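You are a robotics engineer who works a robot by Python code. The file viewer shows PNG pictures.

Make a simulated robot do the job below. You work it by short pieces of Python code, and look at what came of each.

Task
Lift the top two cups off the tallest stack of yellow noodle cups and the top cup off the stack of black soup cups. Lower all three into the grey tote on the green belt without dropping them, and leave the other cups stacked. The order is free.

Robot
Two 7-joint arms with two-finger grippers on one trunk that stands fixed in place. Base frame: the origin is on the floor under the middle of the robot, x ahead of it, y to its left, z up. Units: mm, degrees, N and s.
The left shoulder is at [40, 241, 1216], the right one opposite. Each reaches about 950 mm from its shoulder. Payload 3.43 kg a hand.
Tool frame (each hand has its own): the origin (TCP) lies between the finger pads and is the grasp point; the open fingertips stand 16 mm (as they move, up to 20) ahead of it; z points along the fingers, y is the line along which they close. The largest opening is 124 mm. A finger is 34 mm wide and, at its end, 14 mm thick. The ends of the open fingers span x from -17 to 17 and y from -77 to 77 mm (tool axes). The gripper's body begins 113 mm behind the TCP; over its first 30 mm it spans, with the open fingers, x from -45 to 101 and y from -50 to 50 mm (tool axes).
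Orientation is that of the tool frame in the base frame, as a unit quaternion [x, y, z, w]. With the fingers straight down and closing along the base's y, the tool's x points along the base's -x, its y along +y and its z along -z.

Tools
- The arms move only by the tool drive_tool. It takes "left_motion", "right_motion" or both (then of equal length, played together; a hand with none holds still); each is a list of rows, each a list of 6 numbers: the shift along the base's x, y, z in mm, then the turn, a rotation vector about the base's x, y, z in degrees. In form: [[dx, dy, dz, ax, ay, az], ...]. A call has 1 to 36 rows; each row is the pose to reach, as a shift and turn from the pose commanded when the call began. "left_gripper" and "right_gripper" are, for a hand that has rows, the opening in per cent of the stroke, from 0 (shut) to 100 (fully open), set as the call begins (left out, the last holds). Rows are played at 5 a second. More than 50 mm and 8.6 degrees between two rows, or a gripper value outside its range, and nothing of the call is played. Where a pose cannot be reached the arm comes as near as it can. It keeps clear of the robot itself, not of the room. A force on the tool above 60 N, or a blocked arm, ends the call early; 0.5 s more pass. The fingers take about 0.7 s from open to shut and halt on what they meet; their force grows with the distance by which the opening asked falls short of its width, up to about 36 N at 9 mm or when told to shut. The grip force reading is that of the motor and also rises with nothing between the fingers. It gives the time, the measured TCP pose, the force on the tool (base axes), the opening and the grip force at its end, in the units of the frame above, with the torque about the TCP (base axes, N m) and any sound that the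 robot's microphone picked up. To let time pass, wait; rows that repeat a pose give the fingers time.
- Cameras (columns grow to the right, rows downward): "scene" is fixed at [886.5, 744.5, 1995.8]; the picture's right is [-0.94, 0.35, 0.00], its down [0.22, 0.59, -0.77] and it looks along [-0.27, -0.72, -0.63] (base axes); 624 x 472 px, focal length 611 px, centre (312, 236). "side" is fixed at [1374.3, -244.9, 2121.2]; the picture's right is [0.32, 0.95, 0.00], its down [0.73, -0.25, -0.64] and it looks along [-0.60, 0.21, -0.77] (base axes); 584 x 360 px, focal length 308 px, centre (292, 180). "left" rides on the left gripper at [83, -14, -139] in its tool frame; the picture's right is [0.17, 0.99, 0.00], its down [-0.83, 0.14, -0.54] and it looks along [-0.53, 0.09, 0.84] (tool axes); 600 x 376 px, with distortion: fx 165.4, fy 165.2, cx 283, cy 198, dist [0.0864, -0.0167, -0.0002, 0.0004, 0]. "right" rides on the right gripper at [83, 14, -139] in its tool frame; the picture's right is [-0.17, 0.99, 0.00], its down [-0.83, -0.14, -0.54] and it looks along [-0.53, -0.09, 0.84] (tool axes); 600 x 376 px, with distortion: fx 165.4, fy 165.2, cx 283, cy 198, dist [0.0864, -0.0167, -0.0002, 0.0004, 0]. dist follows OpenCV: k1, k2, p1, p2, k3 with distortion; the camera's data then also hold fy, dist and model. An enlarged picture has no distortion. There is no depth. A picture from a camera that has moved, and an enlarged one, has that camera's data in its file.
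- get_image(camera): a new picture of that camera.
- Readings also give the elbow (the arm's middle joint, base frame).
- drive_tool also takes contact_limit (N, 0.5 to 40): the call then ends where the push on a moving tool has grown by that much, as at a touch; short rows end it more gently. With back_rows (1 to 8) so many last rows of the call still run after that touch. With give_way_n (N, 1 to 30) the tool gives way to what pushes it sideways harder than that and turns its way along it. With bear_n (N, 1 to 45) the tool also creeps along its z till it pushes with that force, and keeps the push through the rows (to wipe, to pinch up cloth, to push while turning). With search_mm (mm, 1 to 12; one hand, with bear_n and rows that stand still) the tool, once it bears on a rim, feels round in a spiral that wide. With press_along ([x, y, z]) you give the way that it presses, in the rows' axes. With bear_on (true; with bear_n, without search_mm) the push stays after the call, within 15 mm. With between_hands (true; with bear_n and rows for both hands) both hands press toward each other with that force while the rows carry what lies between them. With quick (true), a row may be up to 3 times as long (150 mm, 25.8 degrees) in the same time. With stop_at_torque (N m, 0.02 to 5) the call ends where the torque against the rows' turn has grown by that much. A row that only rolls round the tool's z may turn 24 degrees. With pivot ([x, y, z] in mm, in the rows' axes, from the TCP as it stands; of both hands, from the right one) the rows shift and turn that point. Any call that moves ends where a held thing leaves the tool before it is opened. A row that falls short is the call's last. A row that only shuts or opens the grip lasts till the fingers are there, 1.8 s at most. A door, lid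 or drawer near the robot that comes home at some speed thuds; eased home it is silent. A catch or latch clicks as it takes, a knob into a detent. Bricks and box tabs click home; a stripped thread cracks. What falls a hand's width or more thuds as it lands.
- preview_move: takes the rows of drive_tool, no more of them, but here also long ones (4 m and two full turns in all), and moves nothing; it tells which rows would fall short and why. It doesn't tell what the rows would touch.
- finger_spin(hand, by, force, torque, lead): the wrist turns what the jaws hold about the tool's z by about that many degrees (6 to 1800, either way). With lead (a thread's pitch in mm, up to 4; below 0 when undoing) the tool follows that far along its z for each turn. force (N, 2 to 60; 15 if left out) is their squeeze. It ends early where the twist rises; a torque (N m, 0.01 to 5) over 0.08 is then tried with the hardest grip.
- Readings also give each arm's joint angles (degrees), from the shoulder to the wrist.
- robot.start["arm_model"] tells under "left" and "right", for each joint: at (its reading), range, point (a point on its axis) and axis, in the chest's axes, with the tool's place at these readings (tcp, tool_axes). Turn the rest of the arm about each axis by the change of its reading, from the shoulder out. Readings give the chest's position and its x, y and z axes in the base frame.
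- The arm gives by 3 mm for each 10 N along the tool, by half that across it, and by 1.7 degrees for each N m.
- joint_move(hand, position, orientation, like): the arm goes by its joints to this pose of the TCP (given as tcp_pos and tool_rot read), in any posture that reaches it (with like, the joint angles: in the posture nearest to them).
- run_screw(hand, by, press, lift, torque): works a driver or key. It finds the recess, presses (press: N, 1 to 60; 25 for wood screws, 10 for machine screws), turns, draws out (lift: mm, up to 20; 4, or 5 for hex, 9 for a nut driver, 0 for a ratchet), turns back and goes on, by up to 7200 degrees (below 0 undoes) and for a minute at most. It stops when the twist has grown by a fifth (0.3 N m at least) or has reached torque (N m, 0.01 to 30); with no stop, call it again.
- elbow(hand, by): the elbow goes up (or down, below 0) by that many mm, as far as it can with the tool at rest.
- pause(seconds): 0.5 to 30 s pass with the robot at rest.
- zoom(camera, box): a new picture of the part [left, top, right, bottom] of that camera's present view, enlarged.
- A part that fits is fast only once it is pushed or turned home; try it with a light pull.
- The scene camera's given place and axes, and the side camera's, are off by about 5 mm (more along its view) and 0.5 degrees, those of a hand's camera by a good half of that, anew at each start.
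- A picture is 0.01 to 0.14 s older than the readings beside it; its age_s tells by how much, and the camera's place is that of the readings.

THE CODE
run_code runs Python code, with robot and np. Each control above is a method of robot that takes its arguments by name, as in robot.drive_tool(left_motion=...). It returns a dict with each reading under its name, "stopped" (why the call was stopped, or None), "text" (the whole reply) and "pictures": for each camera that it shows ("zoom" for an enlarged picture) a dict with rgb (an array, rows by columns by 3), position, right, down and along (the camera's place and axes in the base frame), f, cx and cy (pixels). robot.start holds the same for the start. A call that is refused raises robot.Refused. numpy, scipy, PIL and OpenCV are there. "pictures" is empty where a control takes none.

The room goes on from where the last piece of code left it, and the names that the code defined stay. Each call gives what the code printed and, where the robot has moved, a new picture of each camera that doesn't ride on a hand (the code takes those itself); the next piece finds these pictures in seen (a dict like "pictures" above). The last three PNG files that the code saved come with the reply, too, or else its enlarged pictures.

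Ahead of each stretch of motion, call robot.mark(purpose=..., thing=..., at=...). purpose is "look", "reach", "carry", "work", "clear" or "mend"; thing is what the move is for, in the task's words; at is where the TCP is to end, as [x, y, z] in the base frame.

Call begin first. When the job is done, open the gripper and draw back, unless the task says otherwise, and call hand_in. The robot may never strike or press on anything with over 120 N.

Request:
begin()

```text
The code runs in /workdir/runs/start0.
time: 0.0
left_tcp_pos: [323.4, 240.3, 1452.3]
left_tool_rot: [0.0, 1.0, 0.0, 0.0]
left_force: [0.4, 0.4, -0.2]
left_ft_torque: [-0.01, -0.01, 0.03]
left_width: 124.2
left_grasp_force: 0.1
left_joint angles: [-6.7, 146.7, 51.3, 84.9, -94.0, 154.2, 156.1]
left_elbow: [97.1, 421.7, 1531.4]
right_tcp_pos: [424.9, -142.0, 1308.9]
right_tool_rot: [0.0, 1.0, 0.0, 0.0]
right_force: [0.3, 0.0, 0.1]
right_ft_torque: [0.0, 0.01, 0.0]
right_width: 123.9
right_grasp_force: 0.0
right_joint angles: [134.5, 33.5, -94.3, 94.2, -101.6, 135.8, -165.6]
right_elbow: [273.5, -416.6, 1439.9]
chest position: [0.6, 0.2, 1216.2]
chest axes: [[1.0, 0.0, 0.0], [0.0, 1.0, 0.0], [0.0, 0.0, 1.0]]
at 0 s; pictures: scene, side
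```

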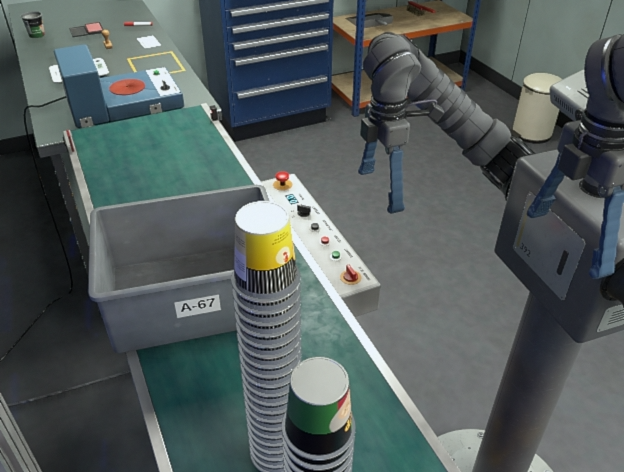

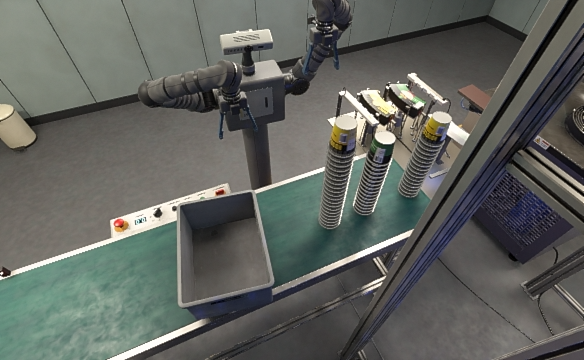

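```python
from PIL import Image
import json
print(robot.start.keys())
print(robot.start['arm_model'])
for k,v in robot.start['pictures'].items():
    print(k,{a:b for a,b in v.items() if a!='rgb'})
def save(p,name):
    Image.fromarray(p['rgb']).save(name)
z1=robot.zoom(camera='side',box=[300,95,470,240])
print(z1.keys(), {a:(b if a!='rgb' else b.shape) for a,b in z1['pictures']['zoom'].items()})
save(z1['pictures']['zoom'],'a.png')
z2=robot.zoom(camera='scene',box=[190,180,390,472])
save(z2['pictures']['zoom'],'b.png')
l=robot.get_image(camera='left')
print({a:(b if a!='rgb' else b.shape) for a,b in l['pictures']['left'].items()})
save(l['pictures']['left'],'c.png')
```

```text
dict_keys(['stopped', 'text', 'time', 'left_tcp_pos', 'left_tool_rot', 'left_force', 'left_ft_torque', 'left_width', 'left_grasp_force', 'left_joint angles', 'left_elbow', 'right_tcp_pos', 'right_tool_rot', 'right_force', 'right_ft_torque', 'right_width', 'right_grasp_force', 'right_joint angles', 'right_elbow', 'chest position', 'chest axes', 'pictures', 'arm_model'])
{'left': {'at': [-6.75, 146.67, 51.31, 84.85, -93.98, 154.23, 156.14], 'range': [[-66.0, 170.0], [-23.0, 147.0], [-147.0, 147.0], [2.0, 144.0], [-164.0, 164.0], [-164.0, 164.0], [-172.0, 172.0]], 'point': [[40.0, 168.3, 0.0], [40.0, 241.2, 0.0], [50.8, 301.6, 91.2], [96.9, 422.1, 314.9], [170.2, 377.1, 385.0], [323.5, 241.3, 481.3], [323.5, 241.3, 426.3]], 'axis': [[0.0, -1.0, 0.0], [0.9931, 0.0, -0.1175], [-0.0982, -0.5494, -0.8298], [0.7347, 0.5224, -0.4328], [-0.6773, 0.6002, -0.4254], [-0.3504, 0.7921, 0.4998], [-0.0001, 0.0004, 1.0]], 'slides': [False, False, False, False, False, False, False], 'tcp': [323.5, 241.2, 236.3], 'tool_axes': [[-1.0, -0.0001, -0.0001], [-0.0001, 1.0, -0.0004], [0.0001, -0.0004, -1.0]]}, 'right': {'at':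 [134.48, 33.52, -94.27, 94.17, -101.56, 135.84, -165.59], 'range': [[-66.0, 170.0], [-23.0, 147.0], [-147.0, 147.0], [2.0, 144.0], [-164.0, 164.0], [-164.0, 164.0], [-172.0, 172.0]], 'point': [[40.0, -168.4, 0.0], [40.0, -241.3, 0.0], [105.4, -301.9, 64.2], [271.8, -417.6, 224.3], [334.0, -340.3, 274.1], [424.6, -143.6, 339.6], [424.6, -143.5, 284.6]], 'axis': [[0.0, -1.0, 0.0], [0.7007, 0.0, -0.7135], [0.5948, -0.5523, 0.5841], [-0.6694, 0.0621, 0.7403], [0.4007, 0.8693, 0.2894], [-0.2141, 0.84, -0.4985], [-0.0001, 0.0019, -1.0]], 'slides': [False, False, False, False, False, False, False], 'tcp': [424.6, -143.2, 94.6], 'tool_axes': [[-1.0, 0.0017, 0.0001], [0.0017, 1.0, 0.0019], [-0.0001, 0.0019, -1.0]]}}
scene {'position': array([ 886.5,  744.5, 1995.8]), 'right': array([-0.9374,  0.3482,  0.    ]), 'down': array([ 0.2207,  0.5942, -0.7734]), 'along': array([-0.2693, -0.725 , -0.6339]), 'f': 610.6, 'cx': 312.0, 'cy': 236.0, 'age_s': 0.025}
right {'position': array([ 341.4, -129.4, 1449.5]), 'right': array([0.168 , 0.9858, 0.0025]), 'down': array([ 0.83  , -0.1428,  0.5391]), 'along': array([ 0.5317, -0.0885, -0.8423]), 'f': 165.4, 'cx': 283.0, 'cy': 198.0, 'fy': 165.2, 'dist': array([ 0.0864, -0.0167, -0.0002,  0.0004,  0.    ]), 'model': 'radial', 'age_s': 0.029}
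left {'position': array([ 240.5,  226.9, 1590.7]), 'right': array([-1.657e-01,  9.862e-01, -9.000e-04]), 'down': array([0.8304, 0.14  , 0.5394]), 'along': array([ 0.532 ,  0.0887, -0.8421]), 'f': 165.4, 'cx': 283.0, 'cy': 198.0, 'fy': 165.2, 'dist': array([ 0.0864, -0.0167, -0.0002,  0.0004,  0.    ]), 'model': 'radial', 'age_s': 0.04}
side {'position': array([1374.3, -244.9, 2121.2]), 'right': array([0.3224, 0.9466, 0.    ]), 'down': array([ 0.7285, -0.2481, -0.6386]), 'along': array([-0.6045,  0.2059, -0.7695]), 'f': 307.7, 'cx': 292.0, 'cy': 180.0, 'age_s': 0.047}
dict_keys(['stopped', 'text', '2.48 times; it has an f, cx and cy of its own', 'pictures']) {'position': array([1374.3, -244.9, 2121.2]), 'right': array([0.3224, 0.9466, 0.    ]), 'down': array([ 0.7285, -0.2481, -0.6386]), 'along': array([-0.6045,  0.2059, -0.7695]), 'f': 763.9, 'cx': 61.1, 'cy': 211.0, 'age_s': 0.047, 'rgb': (360, 584, 3)}
{'position': array([ 240.5,  226.9, 1590.7]), 'right': array([-1.657e-01,  9.862e-01, -9.000e-04]), 'down': array([0.8304, 0.14  , 0.5394]), 'along': array([ 0.532 ,  0.0887, -0.8421]), 'f': 165.4, 'cx': 283.0, 'cy': 198.0, 'fy': 165.2, 'dist': array([ 0.0864, -0.0167, -0.0002,  0.0004,  0.    ]), 'model': 'radial', 'age_s': 0.04, 'rgb': (376, 600, 3)}
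at 0 s; pictures: a.png, b.png, c.png
```

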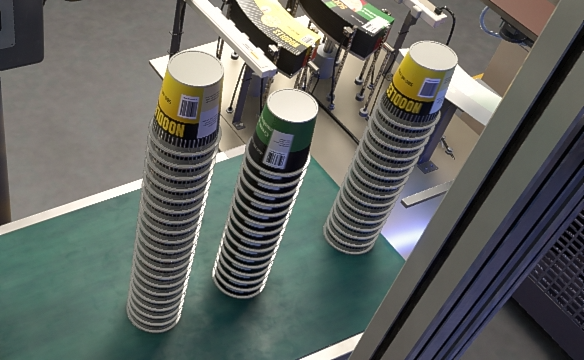

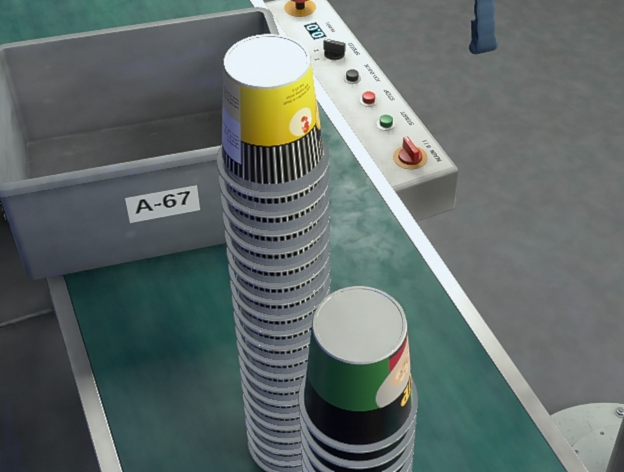

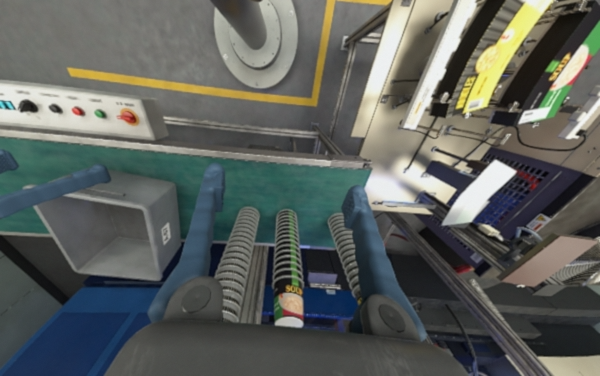

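```python
Z={}
def zm(name,cam,box,fn=None):
    p=robot.zoom(camera=cam,box=box)['pictures']['zoom']; Z[name]=p
    save(p,fn or name+'.png'); print(name,p['f'],p['cx'],p['cy'],p['rgb'].shape); return p
zm('sideA','side',[312,105,409,165])
zm('sceneA','scene',[214,195,320,305])
zm('sceneB','scene',[266,350,372,470])
```

```text
sideA 1846.1 -119.0 450.0 (360, 584, 3)
sceneA 2619.9 505.1 175.9 (472, 624, 3)
sceneB 2401.5 284.5 -448.4 (472, 624, 3)
at 0 s; pictures: sideA.png, sceneA.png, sceneB.png
```

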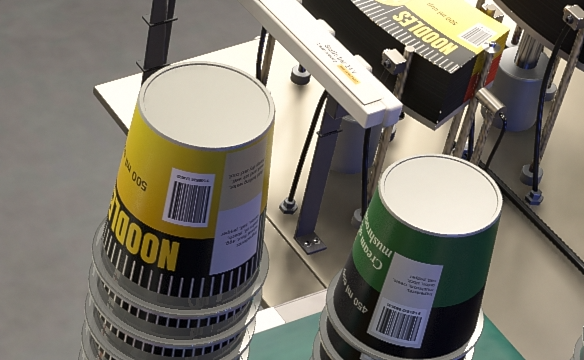

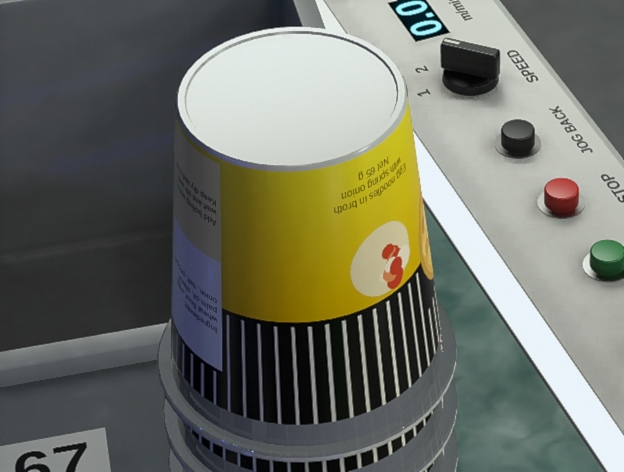

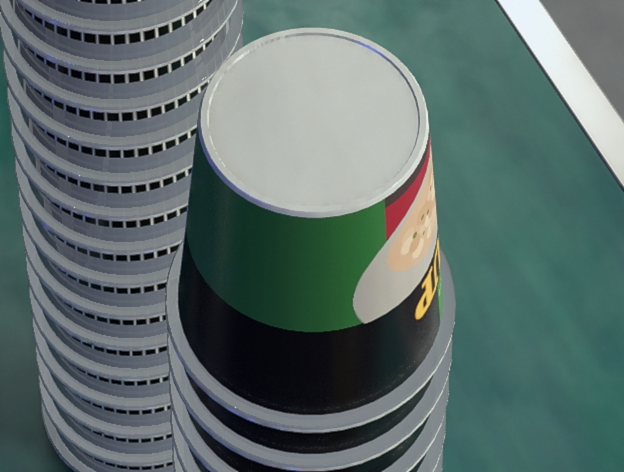

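```python
import cv2
S0=robot.start['pictures']
def ray(p,u,v):
    if 'dist' in p:
        K=np.array([[p['f'],0,p['cx']],[0,p['fy'],p['cy']],[0,0,1]])
        x,y=cv2.undistortPointsIter(np.array([[[u,v]]],float),K,p['dist'],None,None,(3,100,1e-9))[0,0]
    else:
        x=(u-p['cx'])/p['f']; y=(v-p['cy'])/p['f']
    d=p['along']+x*p['right']+y*p['down']
    return np.array(p['position'],float),d/np.linalg.norm(d)
def tri(*rs):
    A=np.zeros((3,3));b=np.zeros(3)
    for o,d in rs:
        M=np.eye(3)-np.outer(d,d);A+=M;b+=M@o
    X=np.linalg.solve(A,b)
    return X,[float(np.linalg.norm(np.cross(X-o,d))) for o,d in rs]
def onz(p,u,v,z):
    o,d=ray(p,u,v); return o+d*(z-o[2])/d[2]
def proj(p,X):
    X=np.atleast_2d(X)-p['position']
    x=X@p['right'];y=X@p['down'];z=X@p['along']
    x=x/z;y=y/z
    if 'dist' in p:
        k1,k2,p1,p2,k3=p['dist'];r2=x*x+y*y;s=1+k1*r2+k2*r2*r2
        x,y=x*s+2*p1*x*y+p2*(r2+2*x*x),y*s+p1*(r2+2*y*y)+2*p2*x*y
        return np.c_[p['f']*x+p['cx'],p['fy']*y+p['cy']]
    return np.c_[p['f']*x+p['cx'],p['f']*y+p['cy']]
np.set_printoptions(precision=1,suppress=True)
A,e=tri(ray(Z['sideA'],206.5,105),ray(Z['sceneA'],293.5,98));print(A,e)
B,e=tri(ray(Z['sideA'],441,197),ray(Z['sceneB'],314,123));print(B,e)
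for n,X,w in [('sideA',A,136),('sceneA',A,233),('sideA',B,124),('sceneB',B,229)]:
    p=Z[n];print(n,w*((X-p['position'])@p['along'])/p['f'])
zm('sideT','side',[160,180,290,325])
zm('sceneT','scene',[70,170,290,360])
save(S0['right'],'r.png')
```

```text
[ 733.5  144.9 1517.2] [4.038785297076299, 4.03878529707634]
[ 721.2  318.9 1391.7] [3.4953448680414794, 3.495344868041689]
sideA 68.68578051570564
sceneA 69.30346313699657
sideA 72.02114748221199
sceneB 70.180783824438
sideT 763.9 458.3 0.0 (360, 584, 3)
sceneT 1516.8 639.9 164.0 (472, 624, 3)
at 0 s; pictures: sideT.png, sceneT.png, r.png
```

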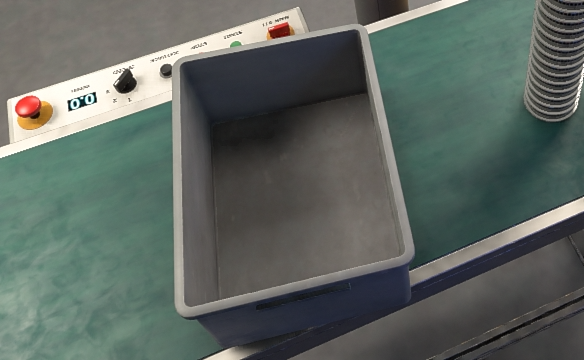

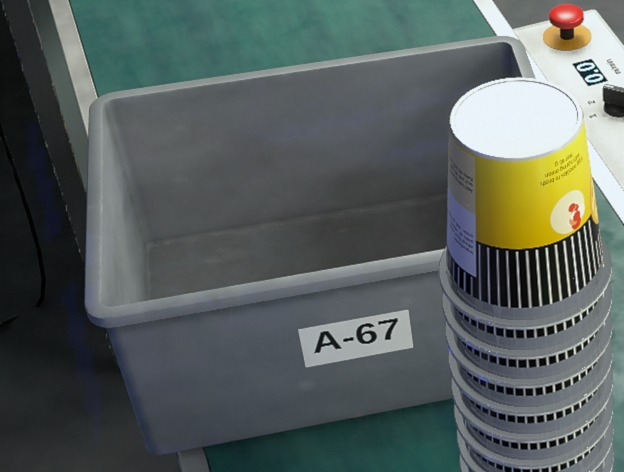

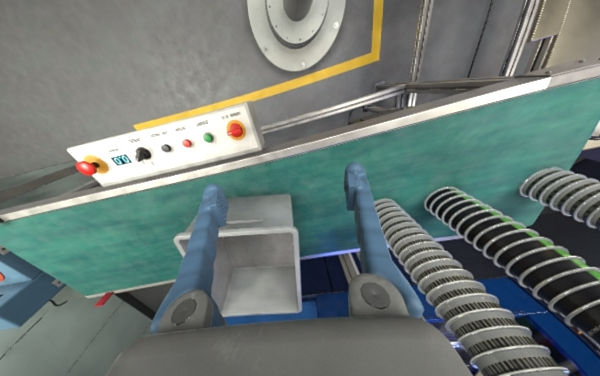

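```python
sT,cT=Z['sideT'],Z['sceneT']
for a,b in [((176,60),(519,40)),((179,312),(93,100)),((412,261),(90,315))]:
    print(tri(ray(sT,*a),ray(cT,*b)))
print('bottom', tri(ray(sT,218,342),ray(cT,147,243)))
print(tri(ray(sT,364,27),ray(S0['right'],297,229)))
print(tri(ray(sT,176,60),ray(S0['right'],175,237)))
print(tri(ray(sT,412,261),ray(S0['right'],301,311)))
print('estop',tri(ray(sT,28,104),ray(cT,566,12),ray(S0['right'],84,169)))
zm('sideC','side',[390,105,470,205])
zm('sideAll','side',[300,170,400,235])
zm('leftZ','left',[190,180,400,340])
```

```text
(array([ 575.4, -441.3, 1146.9]), [5.413272133241614, 5.4132721332416205])
(array([ 972.6, -472.8, 1157.2]), [4.151328231850995, 4.151328231850991])
(array([1001.3, -185.1, 1157.1]), [6.831055519488453, 6.831055519488214])
bottom (array([ 960.3, -465.7,  982.2]), [4.166371517358259, 4.166371517358296])
(array([ 619.8, -144.5, 1154.8]), [2.411984831591452, 2.4119848315914436])
(array([ 591.7, -435. , 1156.2]), [2.538793360149939, 2.5387933601499713])
(array([1007.4, -180. , 1154.7]), [2.469050827628579, 2.4690508276286214])
estop (array([ 444.5, -729.3,  970. ]), [5.544053668772714, 10.150149935887537, 5.4264519022327065])
sideC 1107.7 -204.8 270.0 (360, 584, 3)
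sideAll 1704.1 -29.2 55.4 (360, 584, 3)
leftZ 406.0 272.9 44.1 (377, 600, 3)
at 0 s; pictures: sideC.png, sideAll.png, leftZ.png
```

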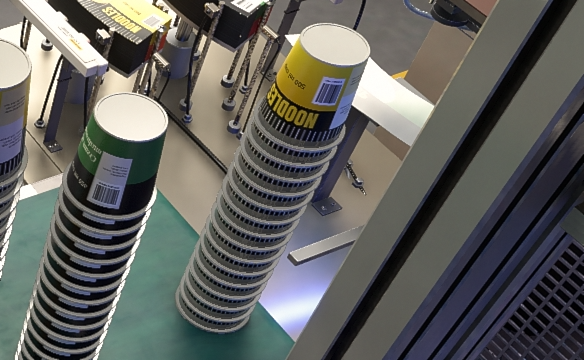

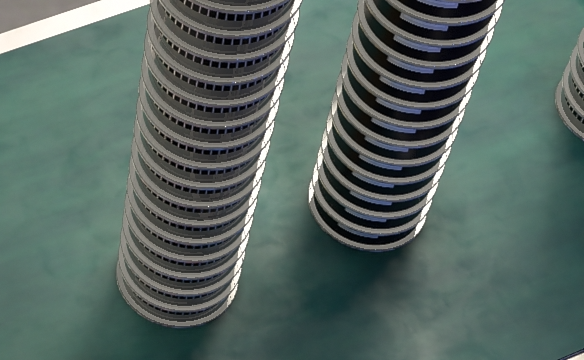

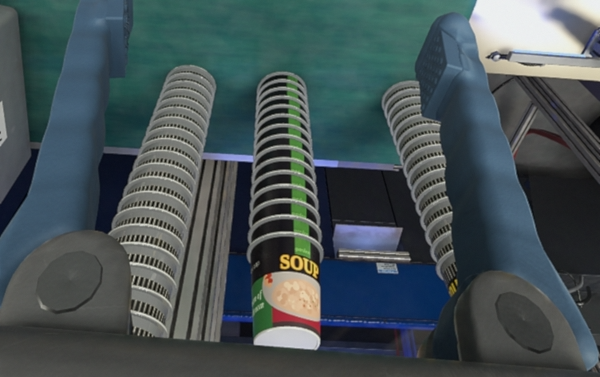

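```python
zm('sceneR','scene',[330,90,450,220])
zm('sceneL','scene',[510,130,624,290])
zm('sideR','side',[195,75,292,145])
```

```text
sceneR 2216.8 28.8 530.1 (472, 624, 3)
sceneL 1801.2 -296.4 312.7 (472, 624, 3)
sideR 1582.4 541.4 540.0 (360, 584, 3)
at 0 s; pictures: sceneR.png, sceneL.png, sideR.png
```

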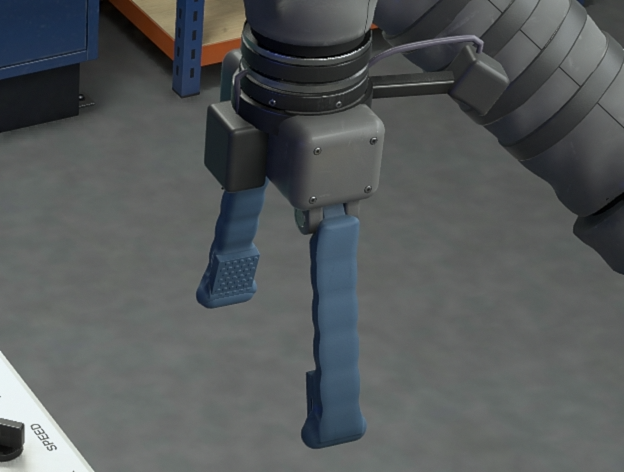

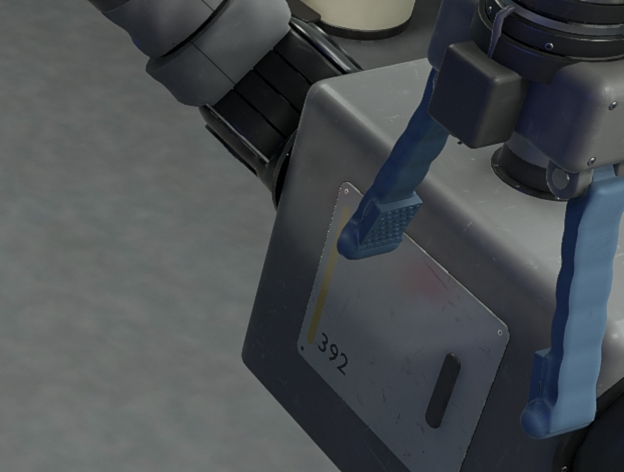

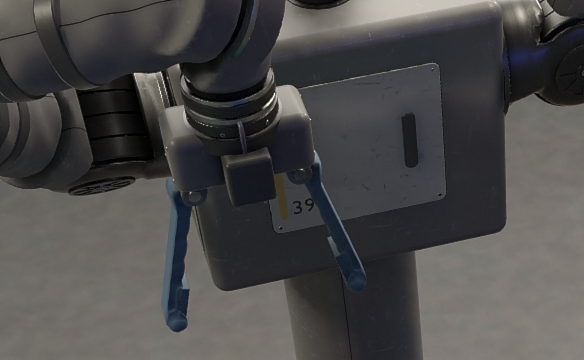

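```python
zm('rightS','right',[360,160,600,376])
zm('rightT','right',[150,170,390,330])
zm('leftT','left',[20,160,210,290])
```

```text
rightS 304.9 6.0 68.4 (377, 600, 3)
rightT 403.3 328.9 68.0 (377, 600, 3)
leftT 493.7 760.0 111.2 (377, 600, 3)
at 0 s; pictures: rightS.png, rightT.png, leftT.png
```

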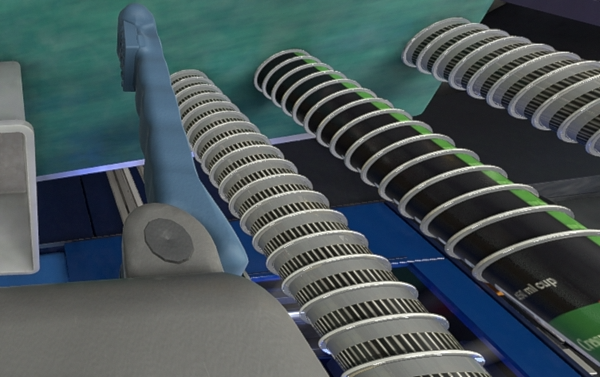

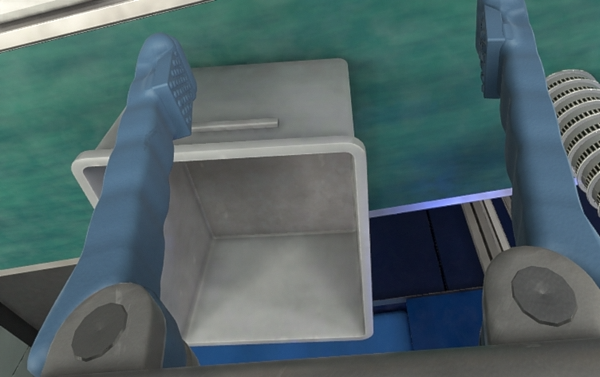

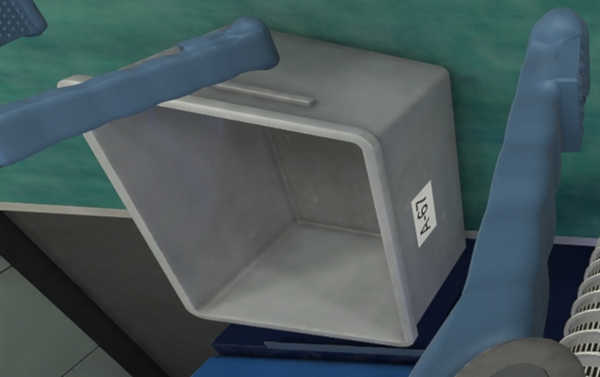

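```python
zm('pScene','scene',[260,165,380,295])
zm('pSide','side',[108,175,235,240])
zm('pRight','right',[60,100,260,190])
zm('pLeft','left',[10,85,150,140])
im=Image.new('RGB',(1224,850))
im.paste(Image.fromarray(Z['pScene']['rgb']),(0,0));im.paste(Image.fromarray(Z['pSide']['rgb']),(624,0))
im.paste(Image.fromarray(Z['pRight']['rgb']),(0,472));im.paste(Image.fromarray(Z['pLeft']['rgb']),(624,472))
import os
for n in ['pScene','pSide','pRight','pLeft']: os.remove(n+'.png')
im.save('m.png')
```

```text
pScene 2216.8 283.0 257.8 (472, 624, 3)
pSide 1414.9 846.1 53.5 (360, 584, 3)
pRight 545.3 673.7 357.5 (377, 600, 3)
pLeft 816.0 1214.7 578.4 (377, 600, 3)
at 0 s; pictures: m.png
```

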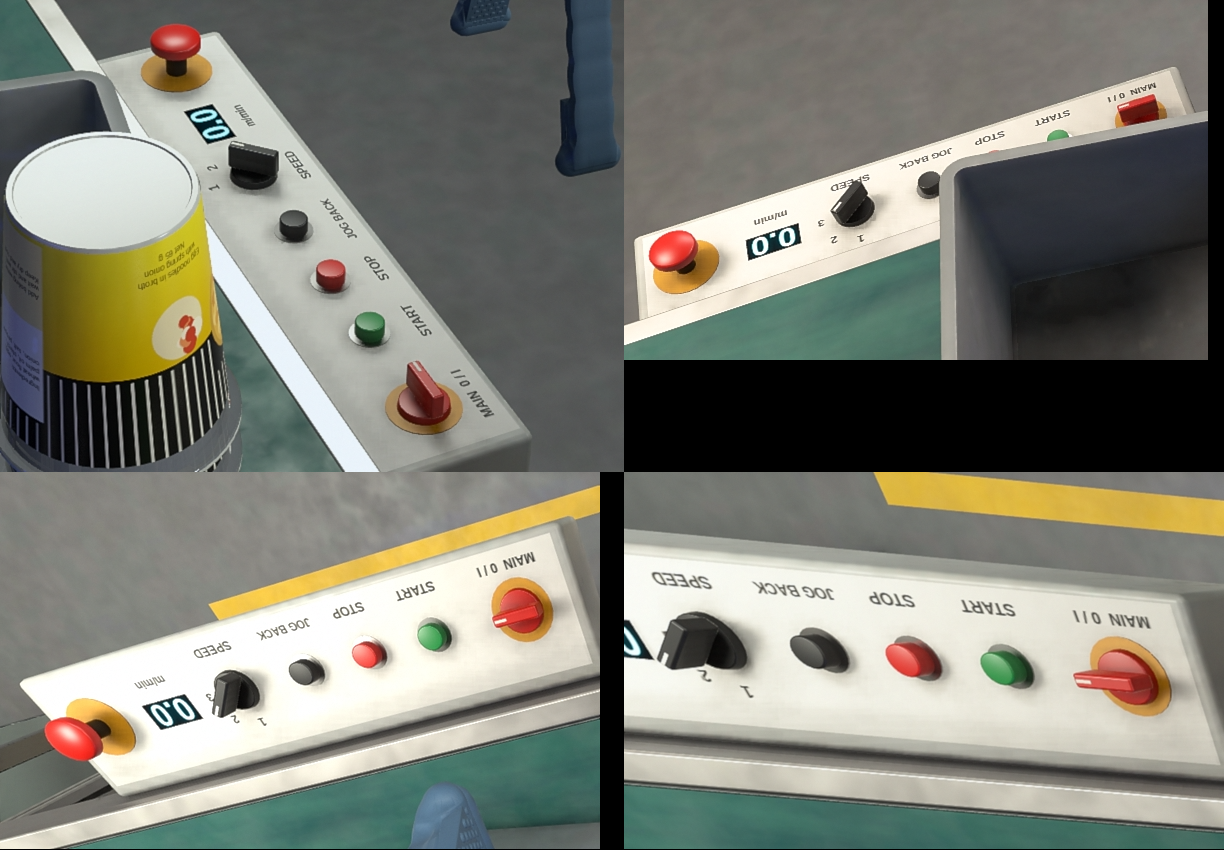

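```python
from scipy.spatial.transform import Rotation as Rot, Slerp
from scipy.optimize import least_squares
def camof(n):
    n=n.lower()
    for c in ['scene','side','right','left']:
        if c in n: return c
obs={
'A':[('sideA',206.5,105),('sceneA',293.5,98)],
'B':[('sideA',441,197),('sceneB',314,123),('leftZ',286.5,340)],
'start':[('pScene',416,320),('pSide',1052.5-624,117.5),('pRight',415,591-472),('pLeft',988-624,608-472)],
'stop':[('pScene',376,267.5),('pSide',989.5-624,138),('pRight',348,610-472),('pLeft',892-624,600-472)],
'one':[('pScene',214,187),('pSide',860-624,238),('pRight',262,722-472),('pLeft',747-624,692-472)],
'two':[('pScene',212,168),('pSide',834-624,240),('pRight',235,720-472),('pLeft',705-624,676-472)],
'disp':[('pScene',210,124),('pSide',773.5-624,242),('pRight',172.5,712-472)],
'main':[('pScene',424,408),('pRight',522,609-472),('pLeft',1134-624,676-472)],
'lab':[('sceneT',356,338),('leftT',424,213)],
'inb':[('sceneT',147,242),('rightT',213,237),('leftT',298,221)],
'c_ll':[('sideT',178,62),('sceneT',517,42),('rightT',80,160)],
'c_lh':[('sideT',362,29),('rightT',359,146),('leftT',368,139)],
'c_hh':[('sideT',409,258),('sceneT',96,312),('leftT',409,341),('rightT',368,337)],
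'c_hl':[('sideT',183,310),('sceneT',98,101),('leftT',194,312)],
}
cams=['scene','side','right','left']
def corr(p,c):
    R=Rot.from_rotvec(np.radians(c[3:])).as_matrix()
    M=np.c_[p['right'],p['down'],p['along']]
    q=dict(p);q['position']=p['position']+M@c[:3];M2=M@R
    q['right'],q['down'],q['along']=M2.T
    return q
def BA(obs):
    names=list(obs)
    X0=np.array([tri(*[ray(Z[n],u,v) for n,u,v in obs[k]])[0] for k in names])
    def res(x):
        C=x[:24].reshape(4,6);X=x[24:].reshape(-1,3);r=[]
        for i,c in enumerate(cams):
            s=1 if i<2 else .6
            r+=list(C[i]/(s*np.array([4,4,7,.4,.4,.4])))
        for k,Xi in zip(names,X):
            for n,u,v in obs[k]:
                q=corr(Z[n],C[cams.index(camof(n))])
                r+=list((proj(q,Xi)[0]-[u,v])/(2.5 if k.startswith('c_') or k=='inb' else 1))
        return np.array(r)
    s=least_squares(res,np.r_[np.zeros(24),X0.ravel()],loss='soft_l1')
    C=s.x[:24].reshape(4,6);X=s.x[24:].reshape(-1,3)
    print(np.round(C,2).tolist(),s.cost,np.abs(s.fun).max())
    sd=np.sqrt(np.diag(np.linalg.inv(s.jac.T@s.jac)))[24:].reshape(-1,3)
    for k,a,b in zip(names,X,sd):print(k,a,b)
    return C,dict(zip(names,X))
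C,P=BA(obs)
def cz(n): return corr(Z[n],C[cams.index(camof(n))])
print('outer bottom near',tri(ray(cz('rightT'),346,60),ray(cz('leftT'),446,69)))
print('outer bottom far',tri(ray(cz('sceneT'),152,454),ray(cz('leftT'),466,245)))
```

```text
[[-4.76, 0.64, -1.55, -0.16, -0.27, -0.4], [0.29, -1.03, 1.7, 0.12, 0.24, -0.05], [0.69, 0.22, 0.19, -0.07, 0.04, -0.06], [-0.55, -1.19, -1.98, 0.03, -0.19, 0.02]] 7.066606797978947 1.1911114330803805
A [ 740.6  147.5 1521.2] [3.  2.1 2.5]
B [ 727.3  321.5 1397.2] [3.1 2.3 2.8]
start [ 384.7 -362.7  938.2] [2.9 3.5 5. ]
stop [ 390.1 -427.9  937.9] [2.9 3.8 5.1]
one [ 473.1 -561.8  938.3] [3.1 4.4 5.2]
two [ 466.4 -586.7  938. ] [3.1 4.5 5.2]
disp [ 449.1 -642.9  937.2] [3.2 4.8 5.4]
main [ 415.  -275.8  936.4] [2.8 3.2 4.9]
lab [ 811.  -165.7 1079.9] [3.3 3.3 4.1]
inb [ 969.3 -453.3  987.8] [4.7 5.8 6.2]
c_ll [ 592.5 -425.5 1157.2] [3.4 4.3 4.5]
c_lh [ 621.1 -145.3 1156.6] [3.8 3.  4.3]
c_hh [1001.6 -180.3 1160.4] [3.9 3.4 4.1]
c_hl [ 976.5 -459.9 1161.2] [4.2 4.5 4.8]
outer bottom near (array([ 625.1, -152.3,  986.8]), [0.7276449226340553, 0.7276449226339644])
outer bottom far (array([ 993.6, -185.5,  980.2]), [2.288855005297998, 2.288855005298035])
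at 0 s; pictures: none, as the robot has not moved
```

```python
def circ(c,r,z,n=200):
    t=np.linspace(0,2*np.pi,n);return np.c_[c[0]+r*np.cos(t),c[1]+r*np.sin(t),np.full(n,z)]
def fitrim(c,pts,z0):
    def res(x):
        out=[]
        for n,u,v in pts:
            uv=proj(cz(n),circ(c,x[0],x[1],3000));out.append(np.min(np.linalg.norm(uv-[u,v],axis=1)))
        return out
    s=least_squares(res,[47,z0],diff_step=1e-4);return s.x,s.fun
A=P['A'];B=P['B']
print('A top',fitrim(A,[('sceneA',177,100),('sceneA',410,95),('sceneA',295,170),('sceneA',295,27)],1521))
print('A rim1',fitrim(A,[('sceneA',158,365),('sceneA',458,360),('sceneA',305,456)],1420))
print('B top',fitrim(B,[('sceneB',199,120),('sceneB',429,122),('sceneB',314,218),('sceneB',314,29)],1397))
print('B rim1',fitrim(B,[('sceneB',167,300),('sceneB',455,305),('sceneB',311,431)],1300))
print('B rim2',fitrim(B,[('sceneB',169,345),('sceneB',452,345),('sceneB',311,468)],1280))
print('A bot',fitrim(A,[('sideAll',116,275),('sideAll',175,328),('sideAll',238,285)],985))
print('B bot',fitrim(B,[('sideAll',309,203),('sideAll',368,252)],985))
for i,v in enumerate([326,355,383,410,436,461]):
    print(i,fitrim(A,[('sceneT',524,v),('sceneT',440+i*2.6,v-53+i*.3)],1420-20*i))
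# stack C
q=cz('sideC');Cb=onz(q,214,300,986);print('C base',Cb)
o,d=ray(q,335,46);t=(Cb[:2]-o[:2])@d[:2]/(d[:2]@d[:2]);print('C top',o+t*d)
zm('sceneA2','scene',[225,265,310,340])
zm('leftB','left',[240,260,340,335])
```

```text
A top (array([  34.4, 1521.8]), array([0.4, 0.1, 0.2, 0.3]))
A rim1 (array([  48.2, 1419.9]), array([0.2, 0.2, 0.1]))
B top (array([  35. , 1398.6]), array([0.2, 0.1, 0.2, 0.2]))
B rim1 (array([  47.3, 1303.9]), array([0. , 0.1, 0. ]))
B rim2 (array([  47.4, 1281.9]), array([0.1, 0.1, 0. ]))
A bot (array([ 48.1, 982.3]), array([1.4, 0.4, 1. ]))
B bot (array([ 46.3, 979.7]), array([0., 0.]))
0 (array([  47.6, 1419.4]), array([0.1, 0. ]))
1 (array([  48. , 1397.6]), array([0.1, 0.1]))
2 (array([  48.3, 1375.8]), array([0.1, 0.1]))
3 (array([  48.6, 1354. ]), array([0., 0.]))
4 (array([  48.8, 1332.2]), array([0.1, 0. ]))
5 (array([  49. , 1310.5]), array([0., 0.]))
C base [703.7 568.2 986. ]
C top [ 703.9  568.4 1403.2]
sceneA2 3842.5 592.1 -182.5 (472, 624, 3)
leftB 888.4 263.8 -327.0 (377, 600, 3)
at 0 s; pictures: sceneA2.png, leftB.png
```

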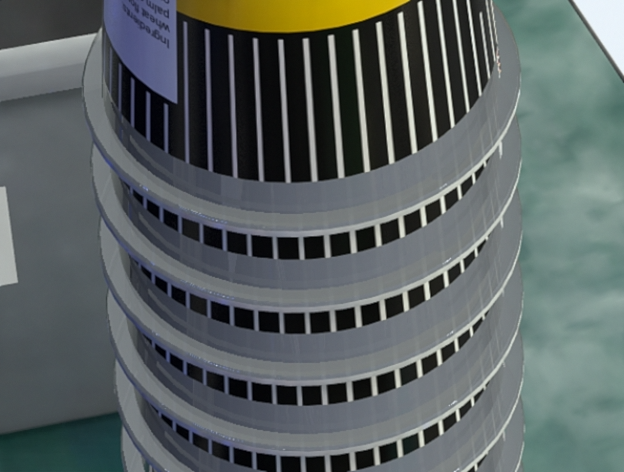

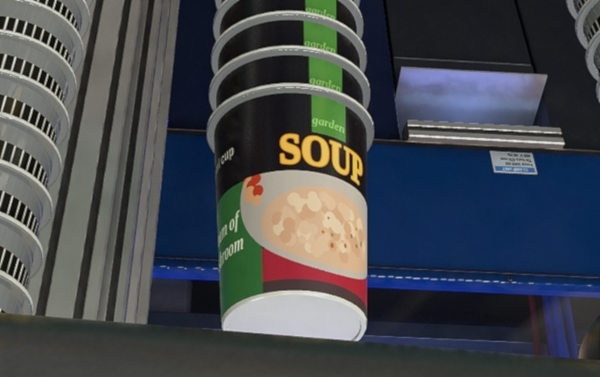

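```python
AM=robot.start['arm_model'];CH=np.array(robot.start['chest position'])
def fk(hand,q):
    m=AM[hand];R=np.eye(3);t=np.zeros(3);pts=[]
    for i in range(7):
        a=np.array(m['axis'][i]);a/=np.linalg.norm(a);p=np.array(m['point'][i])
        pts.append(R@p+t+CH)
        Ri=Rot.from_rotvec(a*np.radians(q[i]-m['at'][i])).as_matrix()
        t=R@(p-Ri@p)+t;R=R@Ri
    return R@np.array(m['tcp'])+t+CH,R@np.array(m['tool_axes']).T,np.array(pts)
def ori(phi,psi):
    f,s=np.radians([phi,psi])
    z=np.array([np.cos(f)*np.cos(s),np.cos(f)*np.sin(s),-np.sin(f)]);x=np.array([np.sin(f)*np.cos(s),np.sin(f)*np.sin(s),np.cos(f)])
    return Rot.from_matrix(np.c_[x,np.cross(z,x),z])
def ik(hand,p,R,q0,w=0.02):
    rg=np.array(AM[hand]['range']);q0=np.clip(q0,rg[:,0]+.01,rg[:,1]-.01)
    def res(q):
        a,b,_=fk(hand,q)
        return np.r_[a-p,np.degrees((Rot.from_matrix(b)*R.inv()).as_rotvec())*4,w*(q-q0)]
    s=least_squares(res,q0,bounds=(rg[:,0],rg[:,1]));return s.x,np.linalg.norm(s.fun[:6])
q0=np.array(robot.start['right_joint angles'])
print(fk('right',q0)[0])
SH=np.array([40,-241,1216.])
cur_p=np.array(robot.start['right_tcp_pos']);cur_R=Rot.from_quat(robot.start['right_tool_rot'])
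def rows_of(poses,p0=None,R0=None):
    p0=cur_p if p0 is None else p0;R0=cur_R if R0 is None else R0
    out=[];prev=np.zeros(3)
    for p,R in poses:
        r=np.degrees((R*R0.inv()).as_rotvec());n=np.linalg.norm(r)
        if n>1e-6:
            r2=r*(n-360)/n
            if np.linalg.norm(r2-prev)<np.linalg.norm(r-prev): r=r2
        prev=r;out.append([float(v) for v in np.r_[np.array(p)-p0,r]])
    return out
RA=ori(-28,27);gA=np.array([A[0],A[1],1489.])
h=np.array([np.cos(np.radians(27)),np.sin(np.radians(27)),0])
preA=gA-95*h
rv=np.degrees((RA*cur_R.inv()).as_rotvec());print(rv,np.linalg.norm(rv))
def ease(n,a=0.2):
    t=(np.arange(n)+.5)/n;v=np.minimum(1,np.minimum(t,1-t)/a);return np.cumsum(v)/v.sum()
for sign in [0,1]:
    r=rv if sign==0 else rv*(np.linalg.norm(rv)-360)/np.linalg.norm(rv)
    poses=[(cur_p+(preA-cur_p)*s,Rot.from_rotvec(np.radians(r*s))*cur_R) for s in ease(32)]
    q=q0
    for i,(p,R) in enumerate(poses):
        q,e=ik('right',p,R,q)
        if i%4==3: print(p,R.as_matrix()[:,2].round(2).tolist(),q,round(e,1),fk('right',q)[2][[3,5]].ravel())
    print(robot.preview_move(right_motion=rows_of(poses)))
```

```text
[ 425.4 -143.  1310.7]
[139.5  33.5 -83.8] 166.18887133688335
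[ 436.2 -130.  1317.7] [-0.02, 0.12, -0.99] [ 130.9   34.1  -90.4   90.9  -98.7  133.  -160.1] 0.0 [ 283.2 -420.5 1426.1  442.1 -159.2 1560.9]
[ 468.3  -95.7 1342.7] [-0.04, 0.45, -0.89] [ 121.    35.9  -78.8   84.8  -89.8  120.7 -141.6] 0.0 [ 307.2 -430.9 1383.5  478.9 -205.9 1561.3]
[ 504.4  -57.3 1370.8] [0.02, 0.75, -0.66] [ 109.5   38.   -66.3   85.5  -81.    99.3 -117.4] 0.0 [ 325.2 -443.8 1330.4  498.4 -241.4 1532.3]
[ 540.4  -18.8 1399. ] [0.17, 0.92, -0.34] [ 98.1  38.9 -56.8  92.3 -77.7  71.8 -91. ] 0.0 [ 336.5 -450.9 1275.6  498.2 -244.9 1483.3]
[ 576.5   19.6 1427.1] [0.37, 0.93, -0.01] [ 90.3  37.2 -54.5 100.7 -89.1  41.4 -55. ] 0.0 [ 347.6 -442.4 1235.8  485.6 -207.8 1429.9]
[ 612.5   58.1 1455.2] [0.58, 0.77, 0.27] [  77.    22.   -42.9  104.9 -146.4   39.8   -4.9] 0.0 [ 384.4 -358.7 1160.4  470.4 -130.  1388.5]
[ 644.7   92.4 1480.2] [0.74, 0.51, 0.44] [  57.4  -23.    -8.2   96.9 -164.    47.3  -40.9] 32.1 [ 339.6  -93.8 1061.2  495.3  -53.2 1354.2]
[ 655.9  104.4 1489. ] [0.79, 0.4, 0.47] [  58.2  -23.   -10.3   92.  -164.    36.5  -32.1] 48.5 [ 341.3  -92.8 1065.6  509.8  -30.3 1347.5]
{'stopped': None, 'text': 'every row is in reach', 'every row is in reach': '', 'pictures': {}}
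[ 436.2 -130.  1317.7] [0.04, -0.14, -0.99] [ 147.4   24.4 -112.5   90.8  -90.4  126.6 -172. ] 1.1 [ 236.9 -366.  1500.8  425.7  -96.6 1559.8]
[ 468.3  -95.7 1342.7] [0.2, -0.48, -0.85] [ 158.5    7.5 -123.5   93.8  -90.   114.  -172. ] 48.4 [ 190.7 -263.3 1551.   379.2   11.7 1526.2]
[ 504.4  -57.3 1370.8] [0.44, -0.71, -0.55] [ 170.   -12.5 -134.9   99.1  -91.5   94.9 -172. ] 80.1 [ 123.6 -140.  1559.7  342.9   85.9 1447.5]
[ 540.4  -18.8 1399. ] [0.67, -0.72, -0.16] [ 170.   -23.  -139.7  102.7 -111.8   88.3 -172. ] 87.5 [ 121.2  -79.4 1536.3  348.8  101.3 1371.3]
[ 576.5   19.6 1427.1] [0.84, -0.51, 0.2] [ 170.   -23.  -145.4  109.1 -139.3   81.  -172. ] 84.1 [ 123.2  -81.7 1536.9  361.1   57.3 1347.7]
[ 612.5   58.1 1455.2] [0.89, -0.13, 0.43] [ 170.   -23.  -147.   109.8 -160.5   77.3 -172. ] 90.1 [ 123.8  -82.3 1537.1  365.9   47.5 1346.7]
[ 644.7   92.4 1480.2] [0.83, 0.27, 0.49] [ 170.   -22.6 -147.   101.7 -164.    61.1 -172. ] 137.5 [ 124.   -84.7 1538.2  380.3   68.2 1387.8]
[ 655.9  104.4 1489. ] [0.79, 0.4, 0.47] [ 170.   -20.9 -147.    97.3 -164.    50.2 -172. ] 159.8 [ 124.7  -94.6 1542.7  387.5   71.4 1419.8]
{'stopped': None, 'text': 'right hand would fall short: row 5, 6, 7, 8, 9, 10, 11, 12, 13, 14, 15, 16, 17, 18, 19, 20, 21, 22, 23, 24, 25, 26, 27, 28, 29, 30, 31, 32 (row 5: joint 7 at its end (1 is at the shoulder); short by 11.0 mm and 5.0 degrees; another posture of the arm reaches the last pose)', 'right hand would fall short': 'row 5, 6, 7, 8, 9, 10, 11, 12, 13, 14, 15, 16, 17, 18, 19, 20, 21, 22, 23, 24, 25, 26, 27, 28, 29, 30, 31, 32 (row 5: joint 7 at its end (1 is at the shoulder); short by 11.0 mm and 5.0 degrees; another posture of the arm reaches the last pose)', 'pictures': {}}
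at 0 s; pictures: scene, side
```

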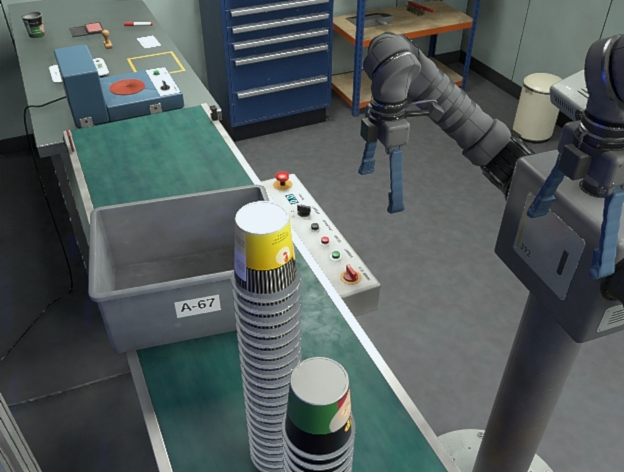

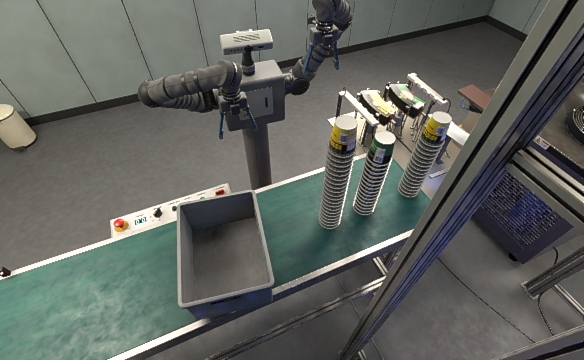

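```python
rng=np.random.default_rng(0)
def swivel(q,hand='right'):
    _,_,pts=fk(hand,q);s,e,w=pts[1],pts[3],pts[5]
    n=(w-s)/np.linalg.norm(w-s);out=np.cross(n,[0,0,1]);out/=np.linalg.norm(out);up=np.cross(out,n)
    return np.degrees(np.arctan2((e-s)@up,(e-s)@out))
def ik_sw(p,R,sw,branch):
    rg=np.array(AM['right']['range']).copy();rg[4]=[-360,360];rg[6]=[-360,360]
    rg[5]=[0,164] if branch>0 else [-164,0]
    best=None
    for k in range(4):
        q=np.array([90,10,-50,60,[-90,90,0,180][k],60*branch,0.])
        def res(q):
            a,b,_=fk('right',q)
            return np.r_[a-p,np.degrees((Rot.from_matrix(b)*R.inv()).as_rotvec())*4,(swivel(q)-sw)*.1]
        s=least_squares(res,q,bounds=(rg[:,0],rg[:,1]),max_nfev=60)
        if best is None or s.cost<best.cost-1e-3:best=s
        if np.linalg.norm(s.fun[:6])<1: break
    q=(best.x+180)%360-180
    return q,np.linalg.norm(best.fun[:6])
gB=np.array([B[0],B[1],1368.])
for name,p,R in [('A-28',gA,ori(-28,27)),('A-28,10',gA,ori(-28,10)),('A-10',gA,ori(-10,27)),('A-10up',gA+[0,0,95],ori(-10,27)),('B',gB,ori(-8,30)),('toteFar',np.array([815,-255,1026.]),ori(70,-5)),('toteNear',np.array([705,-300,1026.]),ori(90,-5))]:
    for sw in [-60,-30,0,30]:
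        o=[ik_sw(p,R,sw,b) for b in (1,-1)]
        print(name,sw,round(swivel(o[0][0])),o[0][0].round(0),round(o[0][1],1),'|',o[1][0][4:].round(0))
```

```text
A-28 -60 -60 [ 75. -13. -33.  71. 153.  33.  36.] 0.0 | [ -10.  -33. -127.]
A-28 -30 -30 [ 87.  -1. -57.  71. 148.  41.  66.] 0.0 | [-11. -41. -93.]
A-28 0 0 [103.   5. -83.  71. 148.  48.  92.] 0.0 | [ -7. -48. -63.]
A-28 30 30 [ 119.    3. -109.   71.  152.   55.  115.] 0.0 | [  1. -55. -36.]
A-28,10 -60 -60 [ 77. -20. -34.  66. 124.  49.  43.] 0.0 | [ -31.  -49. -112.]
A-28,10 -30 -30 [ 88.  -9. -57.  66. 132.  61.  57.] 0.0 | [-15. -61. -90.]
A-28,10 0 0 [103.  -4. -81.  66. 144.  70.  73.] 0.0 | [  2. -70. -68.]
A-28,10 30 30 [ 118.   -5. -106.   66.  158.   73.   91.] 0.0 | [ 19. -73. -48.]
A-10 -60 -60 [ 82. -14. -30.  71. 169.  58.  10.] 0.0 | [  20.  -58. -139.]
A-10 -30 -30 [ 93.  -1. -53.  71. 178.  55.  35.] 0.0 | [  27.  -55. -116.]
A-10 0 0 [ 109.    6.  -79.   71. -174.   49.   62.] 0.0 | [ 31. -49. -92.]
A-10 30 30 [ 125.    5. -106.   71. -169.   41.   91.] 0.0 | [ 32. -41. -67.]
A-10up -60 -60 [ 97. -17. -24.  56. 175.  57.   6.] 0.0 | [  25.  -57. -144.]
A-10up -30 -30 [ 105.   -6.  -49.   56. -171.   52.   27.] 0.0 | [  37.  -52. -126.]
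A-10up 0 0 [ 117.    0.  -76.   56. -157.   44.   49.] 0.0 | [  46.  -44. -109.]
A-10up 30 30 [ 130.    0. -103.   56. -145.   33.   73.] 0.0 | [ 51. -33. -91.]
B -60 -33 [ 87. -23. -57.  50. 160.  44.  50.] 0.3 | [   3.  -44. -107.]
B -30 -30 [ 88. -22. -59.  50. 161.  45.  53.] 0.0 | [   4.  -45. -104.]
B 0 0 [100. -18. -83.  50. 171.  45.  73.] 0.0 | [ 15. -45. -83.]
B 30 30 [ 113.  -19. -106.   50. -178.   43.   95.] 0.0 | [ 25. -43. -62.]
toteFar -60 -60 [ 81.   7. -29.  29. 174. 105. -21.] 0.0 | [  60. -105. -135.]
toteFar -30 -30 [  86.   13.  -59.   29. -154.   98.  -12.] 0.0 | [  86.  -98. -132.]
toteFar 0 0 [  93.   15.  -90.   29. -122.   89.   -5.] 0.0 | [ 110.  -89. -133.]
toteFar 30 30 [ 100.   13. -121.   29.  -89.   79.   -3.] 0.0 | [ 136.  -79. -138.]
toteNear -60 -60 [ 76.  16. -27.  45. 148. 154. -52.] 0.0 | [  98. -154. -102.]
toteNear -30 -30 [  83.   24.  -58.   45. -166.  135.  -29.] 0.0 | [ 114. -135. -109.]
toteNear 0 0 [  95.   27.  -91.   45. -127.  116.  -15.] 0.0 | [ 130. -116. -118.]
toteNear 30 30 [ 106.   23. -123.   45.  -91.  100.  -10.] 0.0 | [ 150. -100. -129.]
at 0 s; pictures: none, as the robot has not moved
```

```python
def toolpts(open_=77):
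    L=[]
    for s in (-1,1):
        for x in (-17,17):
            for z,y in [(20,open_),(-20,open_-4),(-60,(open_+50)/2),(-110,50)]: L.append([x,s*y,z])
    for z in (-113,-135,-160):
        for x,y in [(-45,-25),(-45,25),(-28,50),(-28,-50),(28,50),(28,-50),(101,35),(101,-10)]:L.append([x,y,z])
    for z in (-190,-220,-245,-275):
        for a in np.arange(8)*np.pi/4:L.append([52*np.cos(a),52*np.sin(a),z])
    return np.array(L,float)
def dstack(Pw,c,top):
    r=np.hypot(Pw[:,0]-c[0],Pw[:,1]-c[1])-48;dz=Pw[:,2]-top
    return np.min(np.where(dz>0,np.hypot(np.maximum(r,0),dz),r))
RA=ori(-26,22);h=np.array([np.cos(np.radians(22)),np.sin(np.radians(22)),0])
for back in (110,140,180):
    pre=gA-back*h+[0,0,-10]
    q1,e=ik_sw(pre,RA,-10,-1);print(back,pre,q1,e)
    for s in np.linspace(0,1,11):
        p,R,pts=fk('right',q0+(q1-q0)*s);W=toolpts()@R.T+p
        d=(pre-cur_p)/np.linalg.norm(pre-cur_p)
        print('  ',p,R[:,2].round(2).tolist(),'off',round(np.linalg.norm(np.cross(p-cur_p,d))),'A',round(dstack(W,A,1521)),'minz',round(W[:,2].min()))
```

```text
110 [ 638.6  106.3 1479. ] [ 95.4  12.2 -71.2  99.6   9.3 -73.6 -77.9] 2.769995460057114e-13
   [ 425.4 -143.  1310.7] [0.0, 0.0, -1.0] off 2 A 319 minz 1291
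   [ 449.3  -75.1 1295.8] [0.07, 0.19, -0.98] off 49 A 268 minz 1261
   [ 457.1    5.  1295.7] [0.07, 0.43, -0.9] off 102 A 240 minz 1243
   [ 452.6   84.2 1315.8] [0.04, 0.68, -0.73] off 150 A 227 minz 1248
   [ 445.3  150.3 1355.9] [-0.0, 0.87, -0.49] off 187 A 218 minz 1278
   [ 446.   194.5 1409.5] [-0.0, 0.98, -0.19] off 206 A 207 minz 1330
   [ 463.1  213.3 1464.5] [0.07, 0.99, 0.11] off 203 A 193 minz 1384
   [ 498.3  208.2 1506.8] [0.22, 0.91, 0.36] off 176 A 157 minz 1362
   [ 546.4  184.3 1525.3] [0.42, 0.75, 0.5] off 128 A 98 minz 1343
   [ 597.   148.2 1515. ] [0.65, 0.55, 0.52] off 66 A 50 minz 1329
   [ 638.6  106.3 1479. ] [0.83, 0.34, 0.44] off 0 A 66 minz 1312
140 [ 610.8   95.1 1479. ] [ 95.2  14.2 -70.3 105.9  12.5 -78.7 -77.8] 1.4840060463643475e-13
   [ 425.4 -143.  1310.7] [0.0, 0.0, -1.0] off 2 A 319 minz 1291
   [ 447.   -74.2 1294.5] [0.07, 0.19, -0.98] off 52 A 271 minz 1259
   [ 451.1    7.1 1293.9] [0.07, 0.44, -0.89] off 106 A 247 minz 1241
   [ 441.9   86.7 1314.6] [0.02, 0.69, -0.72] off 155 A 234 minz 1246
   [ 429.8  151.7 1356.4] [-0.02, 0.88, -0.47] off 192 A 231 minz 1278
   [ 426.8  193.7 1411.7] [-0.03, 0.99, -0.17] off 210 A 224 minz 1332
   [ 441.6  209.5 1467.7] [0.05, 0.99, 0.14] off 204 A 212 minz 1379
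   [ 475.6  201.6 1509.9] [0.2, 0.9, 0.38] off 174 A 177 minz 1358
   [ 522.7  175.5 1527. ] [0.42, 0.75, 0.52] off 125 A 119 minz 1340
   [ 571.7  138.  1515.3] [0.65, 0.55, 0.53] off 63 A 77 minz 1327
   [ 610.8   95.1 1479. ] [0.83, 0.34, 0.44] off 0 A 90 minz 1312
180 [ 573.7   80.1 1479. ] [ 95.   16.3 -68.8 113.8  16.8 -85.8 -77.4] 6.015840860665335e-13
   [ 425.4 -143.  1310.7] [0.0, 0.0, -1.0] off 2 A 319 minz 1291
   [ 444.1  -72.6 1293.1] [0.07, 0.2, -0.98] off 55 A 274 minz 1258
   [ 443.1   10.4 1292.2] [0.06, 0.45, -0.89] off 112 A 256 minz 1239
   [ 427.4   90.6 1314.2] [0.01, 0.7, -0.71] off 162 A 244 minz 1245
   [ 408.9  154.2 1358.3] [-0.05, 0.89, -0.45] off 198 A 247 minz 1279
   [ 401.2  192.9 1416.1] [-0.06, 0.99, -0.13] off 213 A 246 minz 1337
   [ 413.2  204.6 1473.3] [0.02, 0.98, 0.18] off 203 A 238 minz 1374
   [ 445.8  192.8 1514.7] [0.19, 0.89, 0.42] off 170 A 205 minz 1354
   [ 491.6  163.9 1529.6] [0.41, 0.73, 0.54] off 119 A 149 minz 1338
   [ 538.2  124.5 1515.6] [0.65, 0.54, 0.54] off 58 A 112 minz 1325
   [ 573.7   80.1 1479. ] [0.83, 0.34, 0.44] off 0 A 125 minz 1312
at 0 s; pictures: none, as the robot has not moved
```

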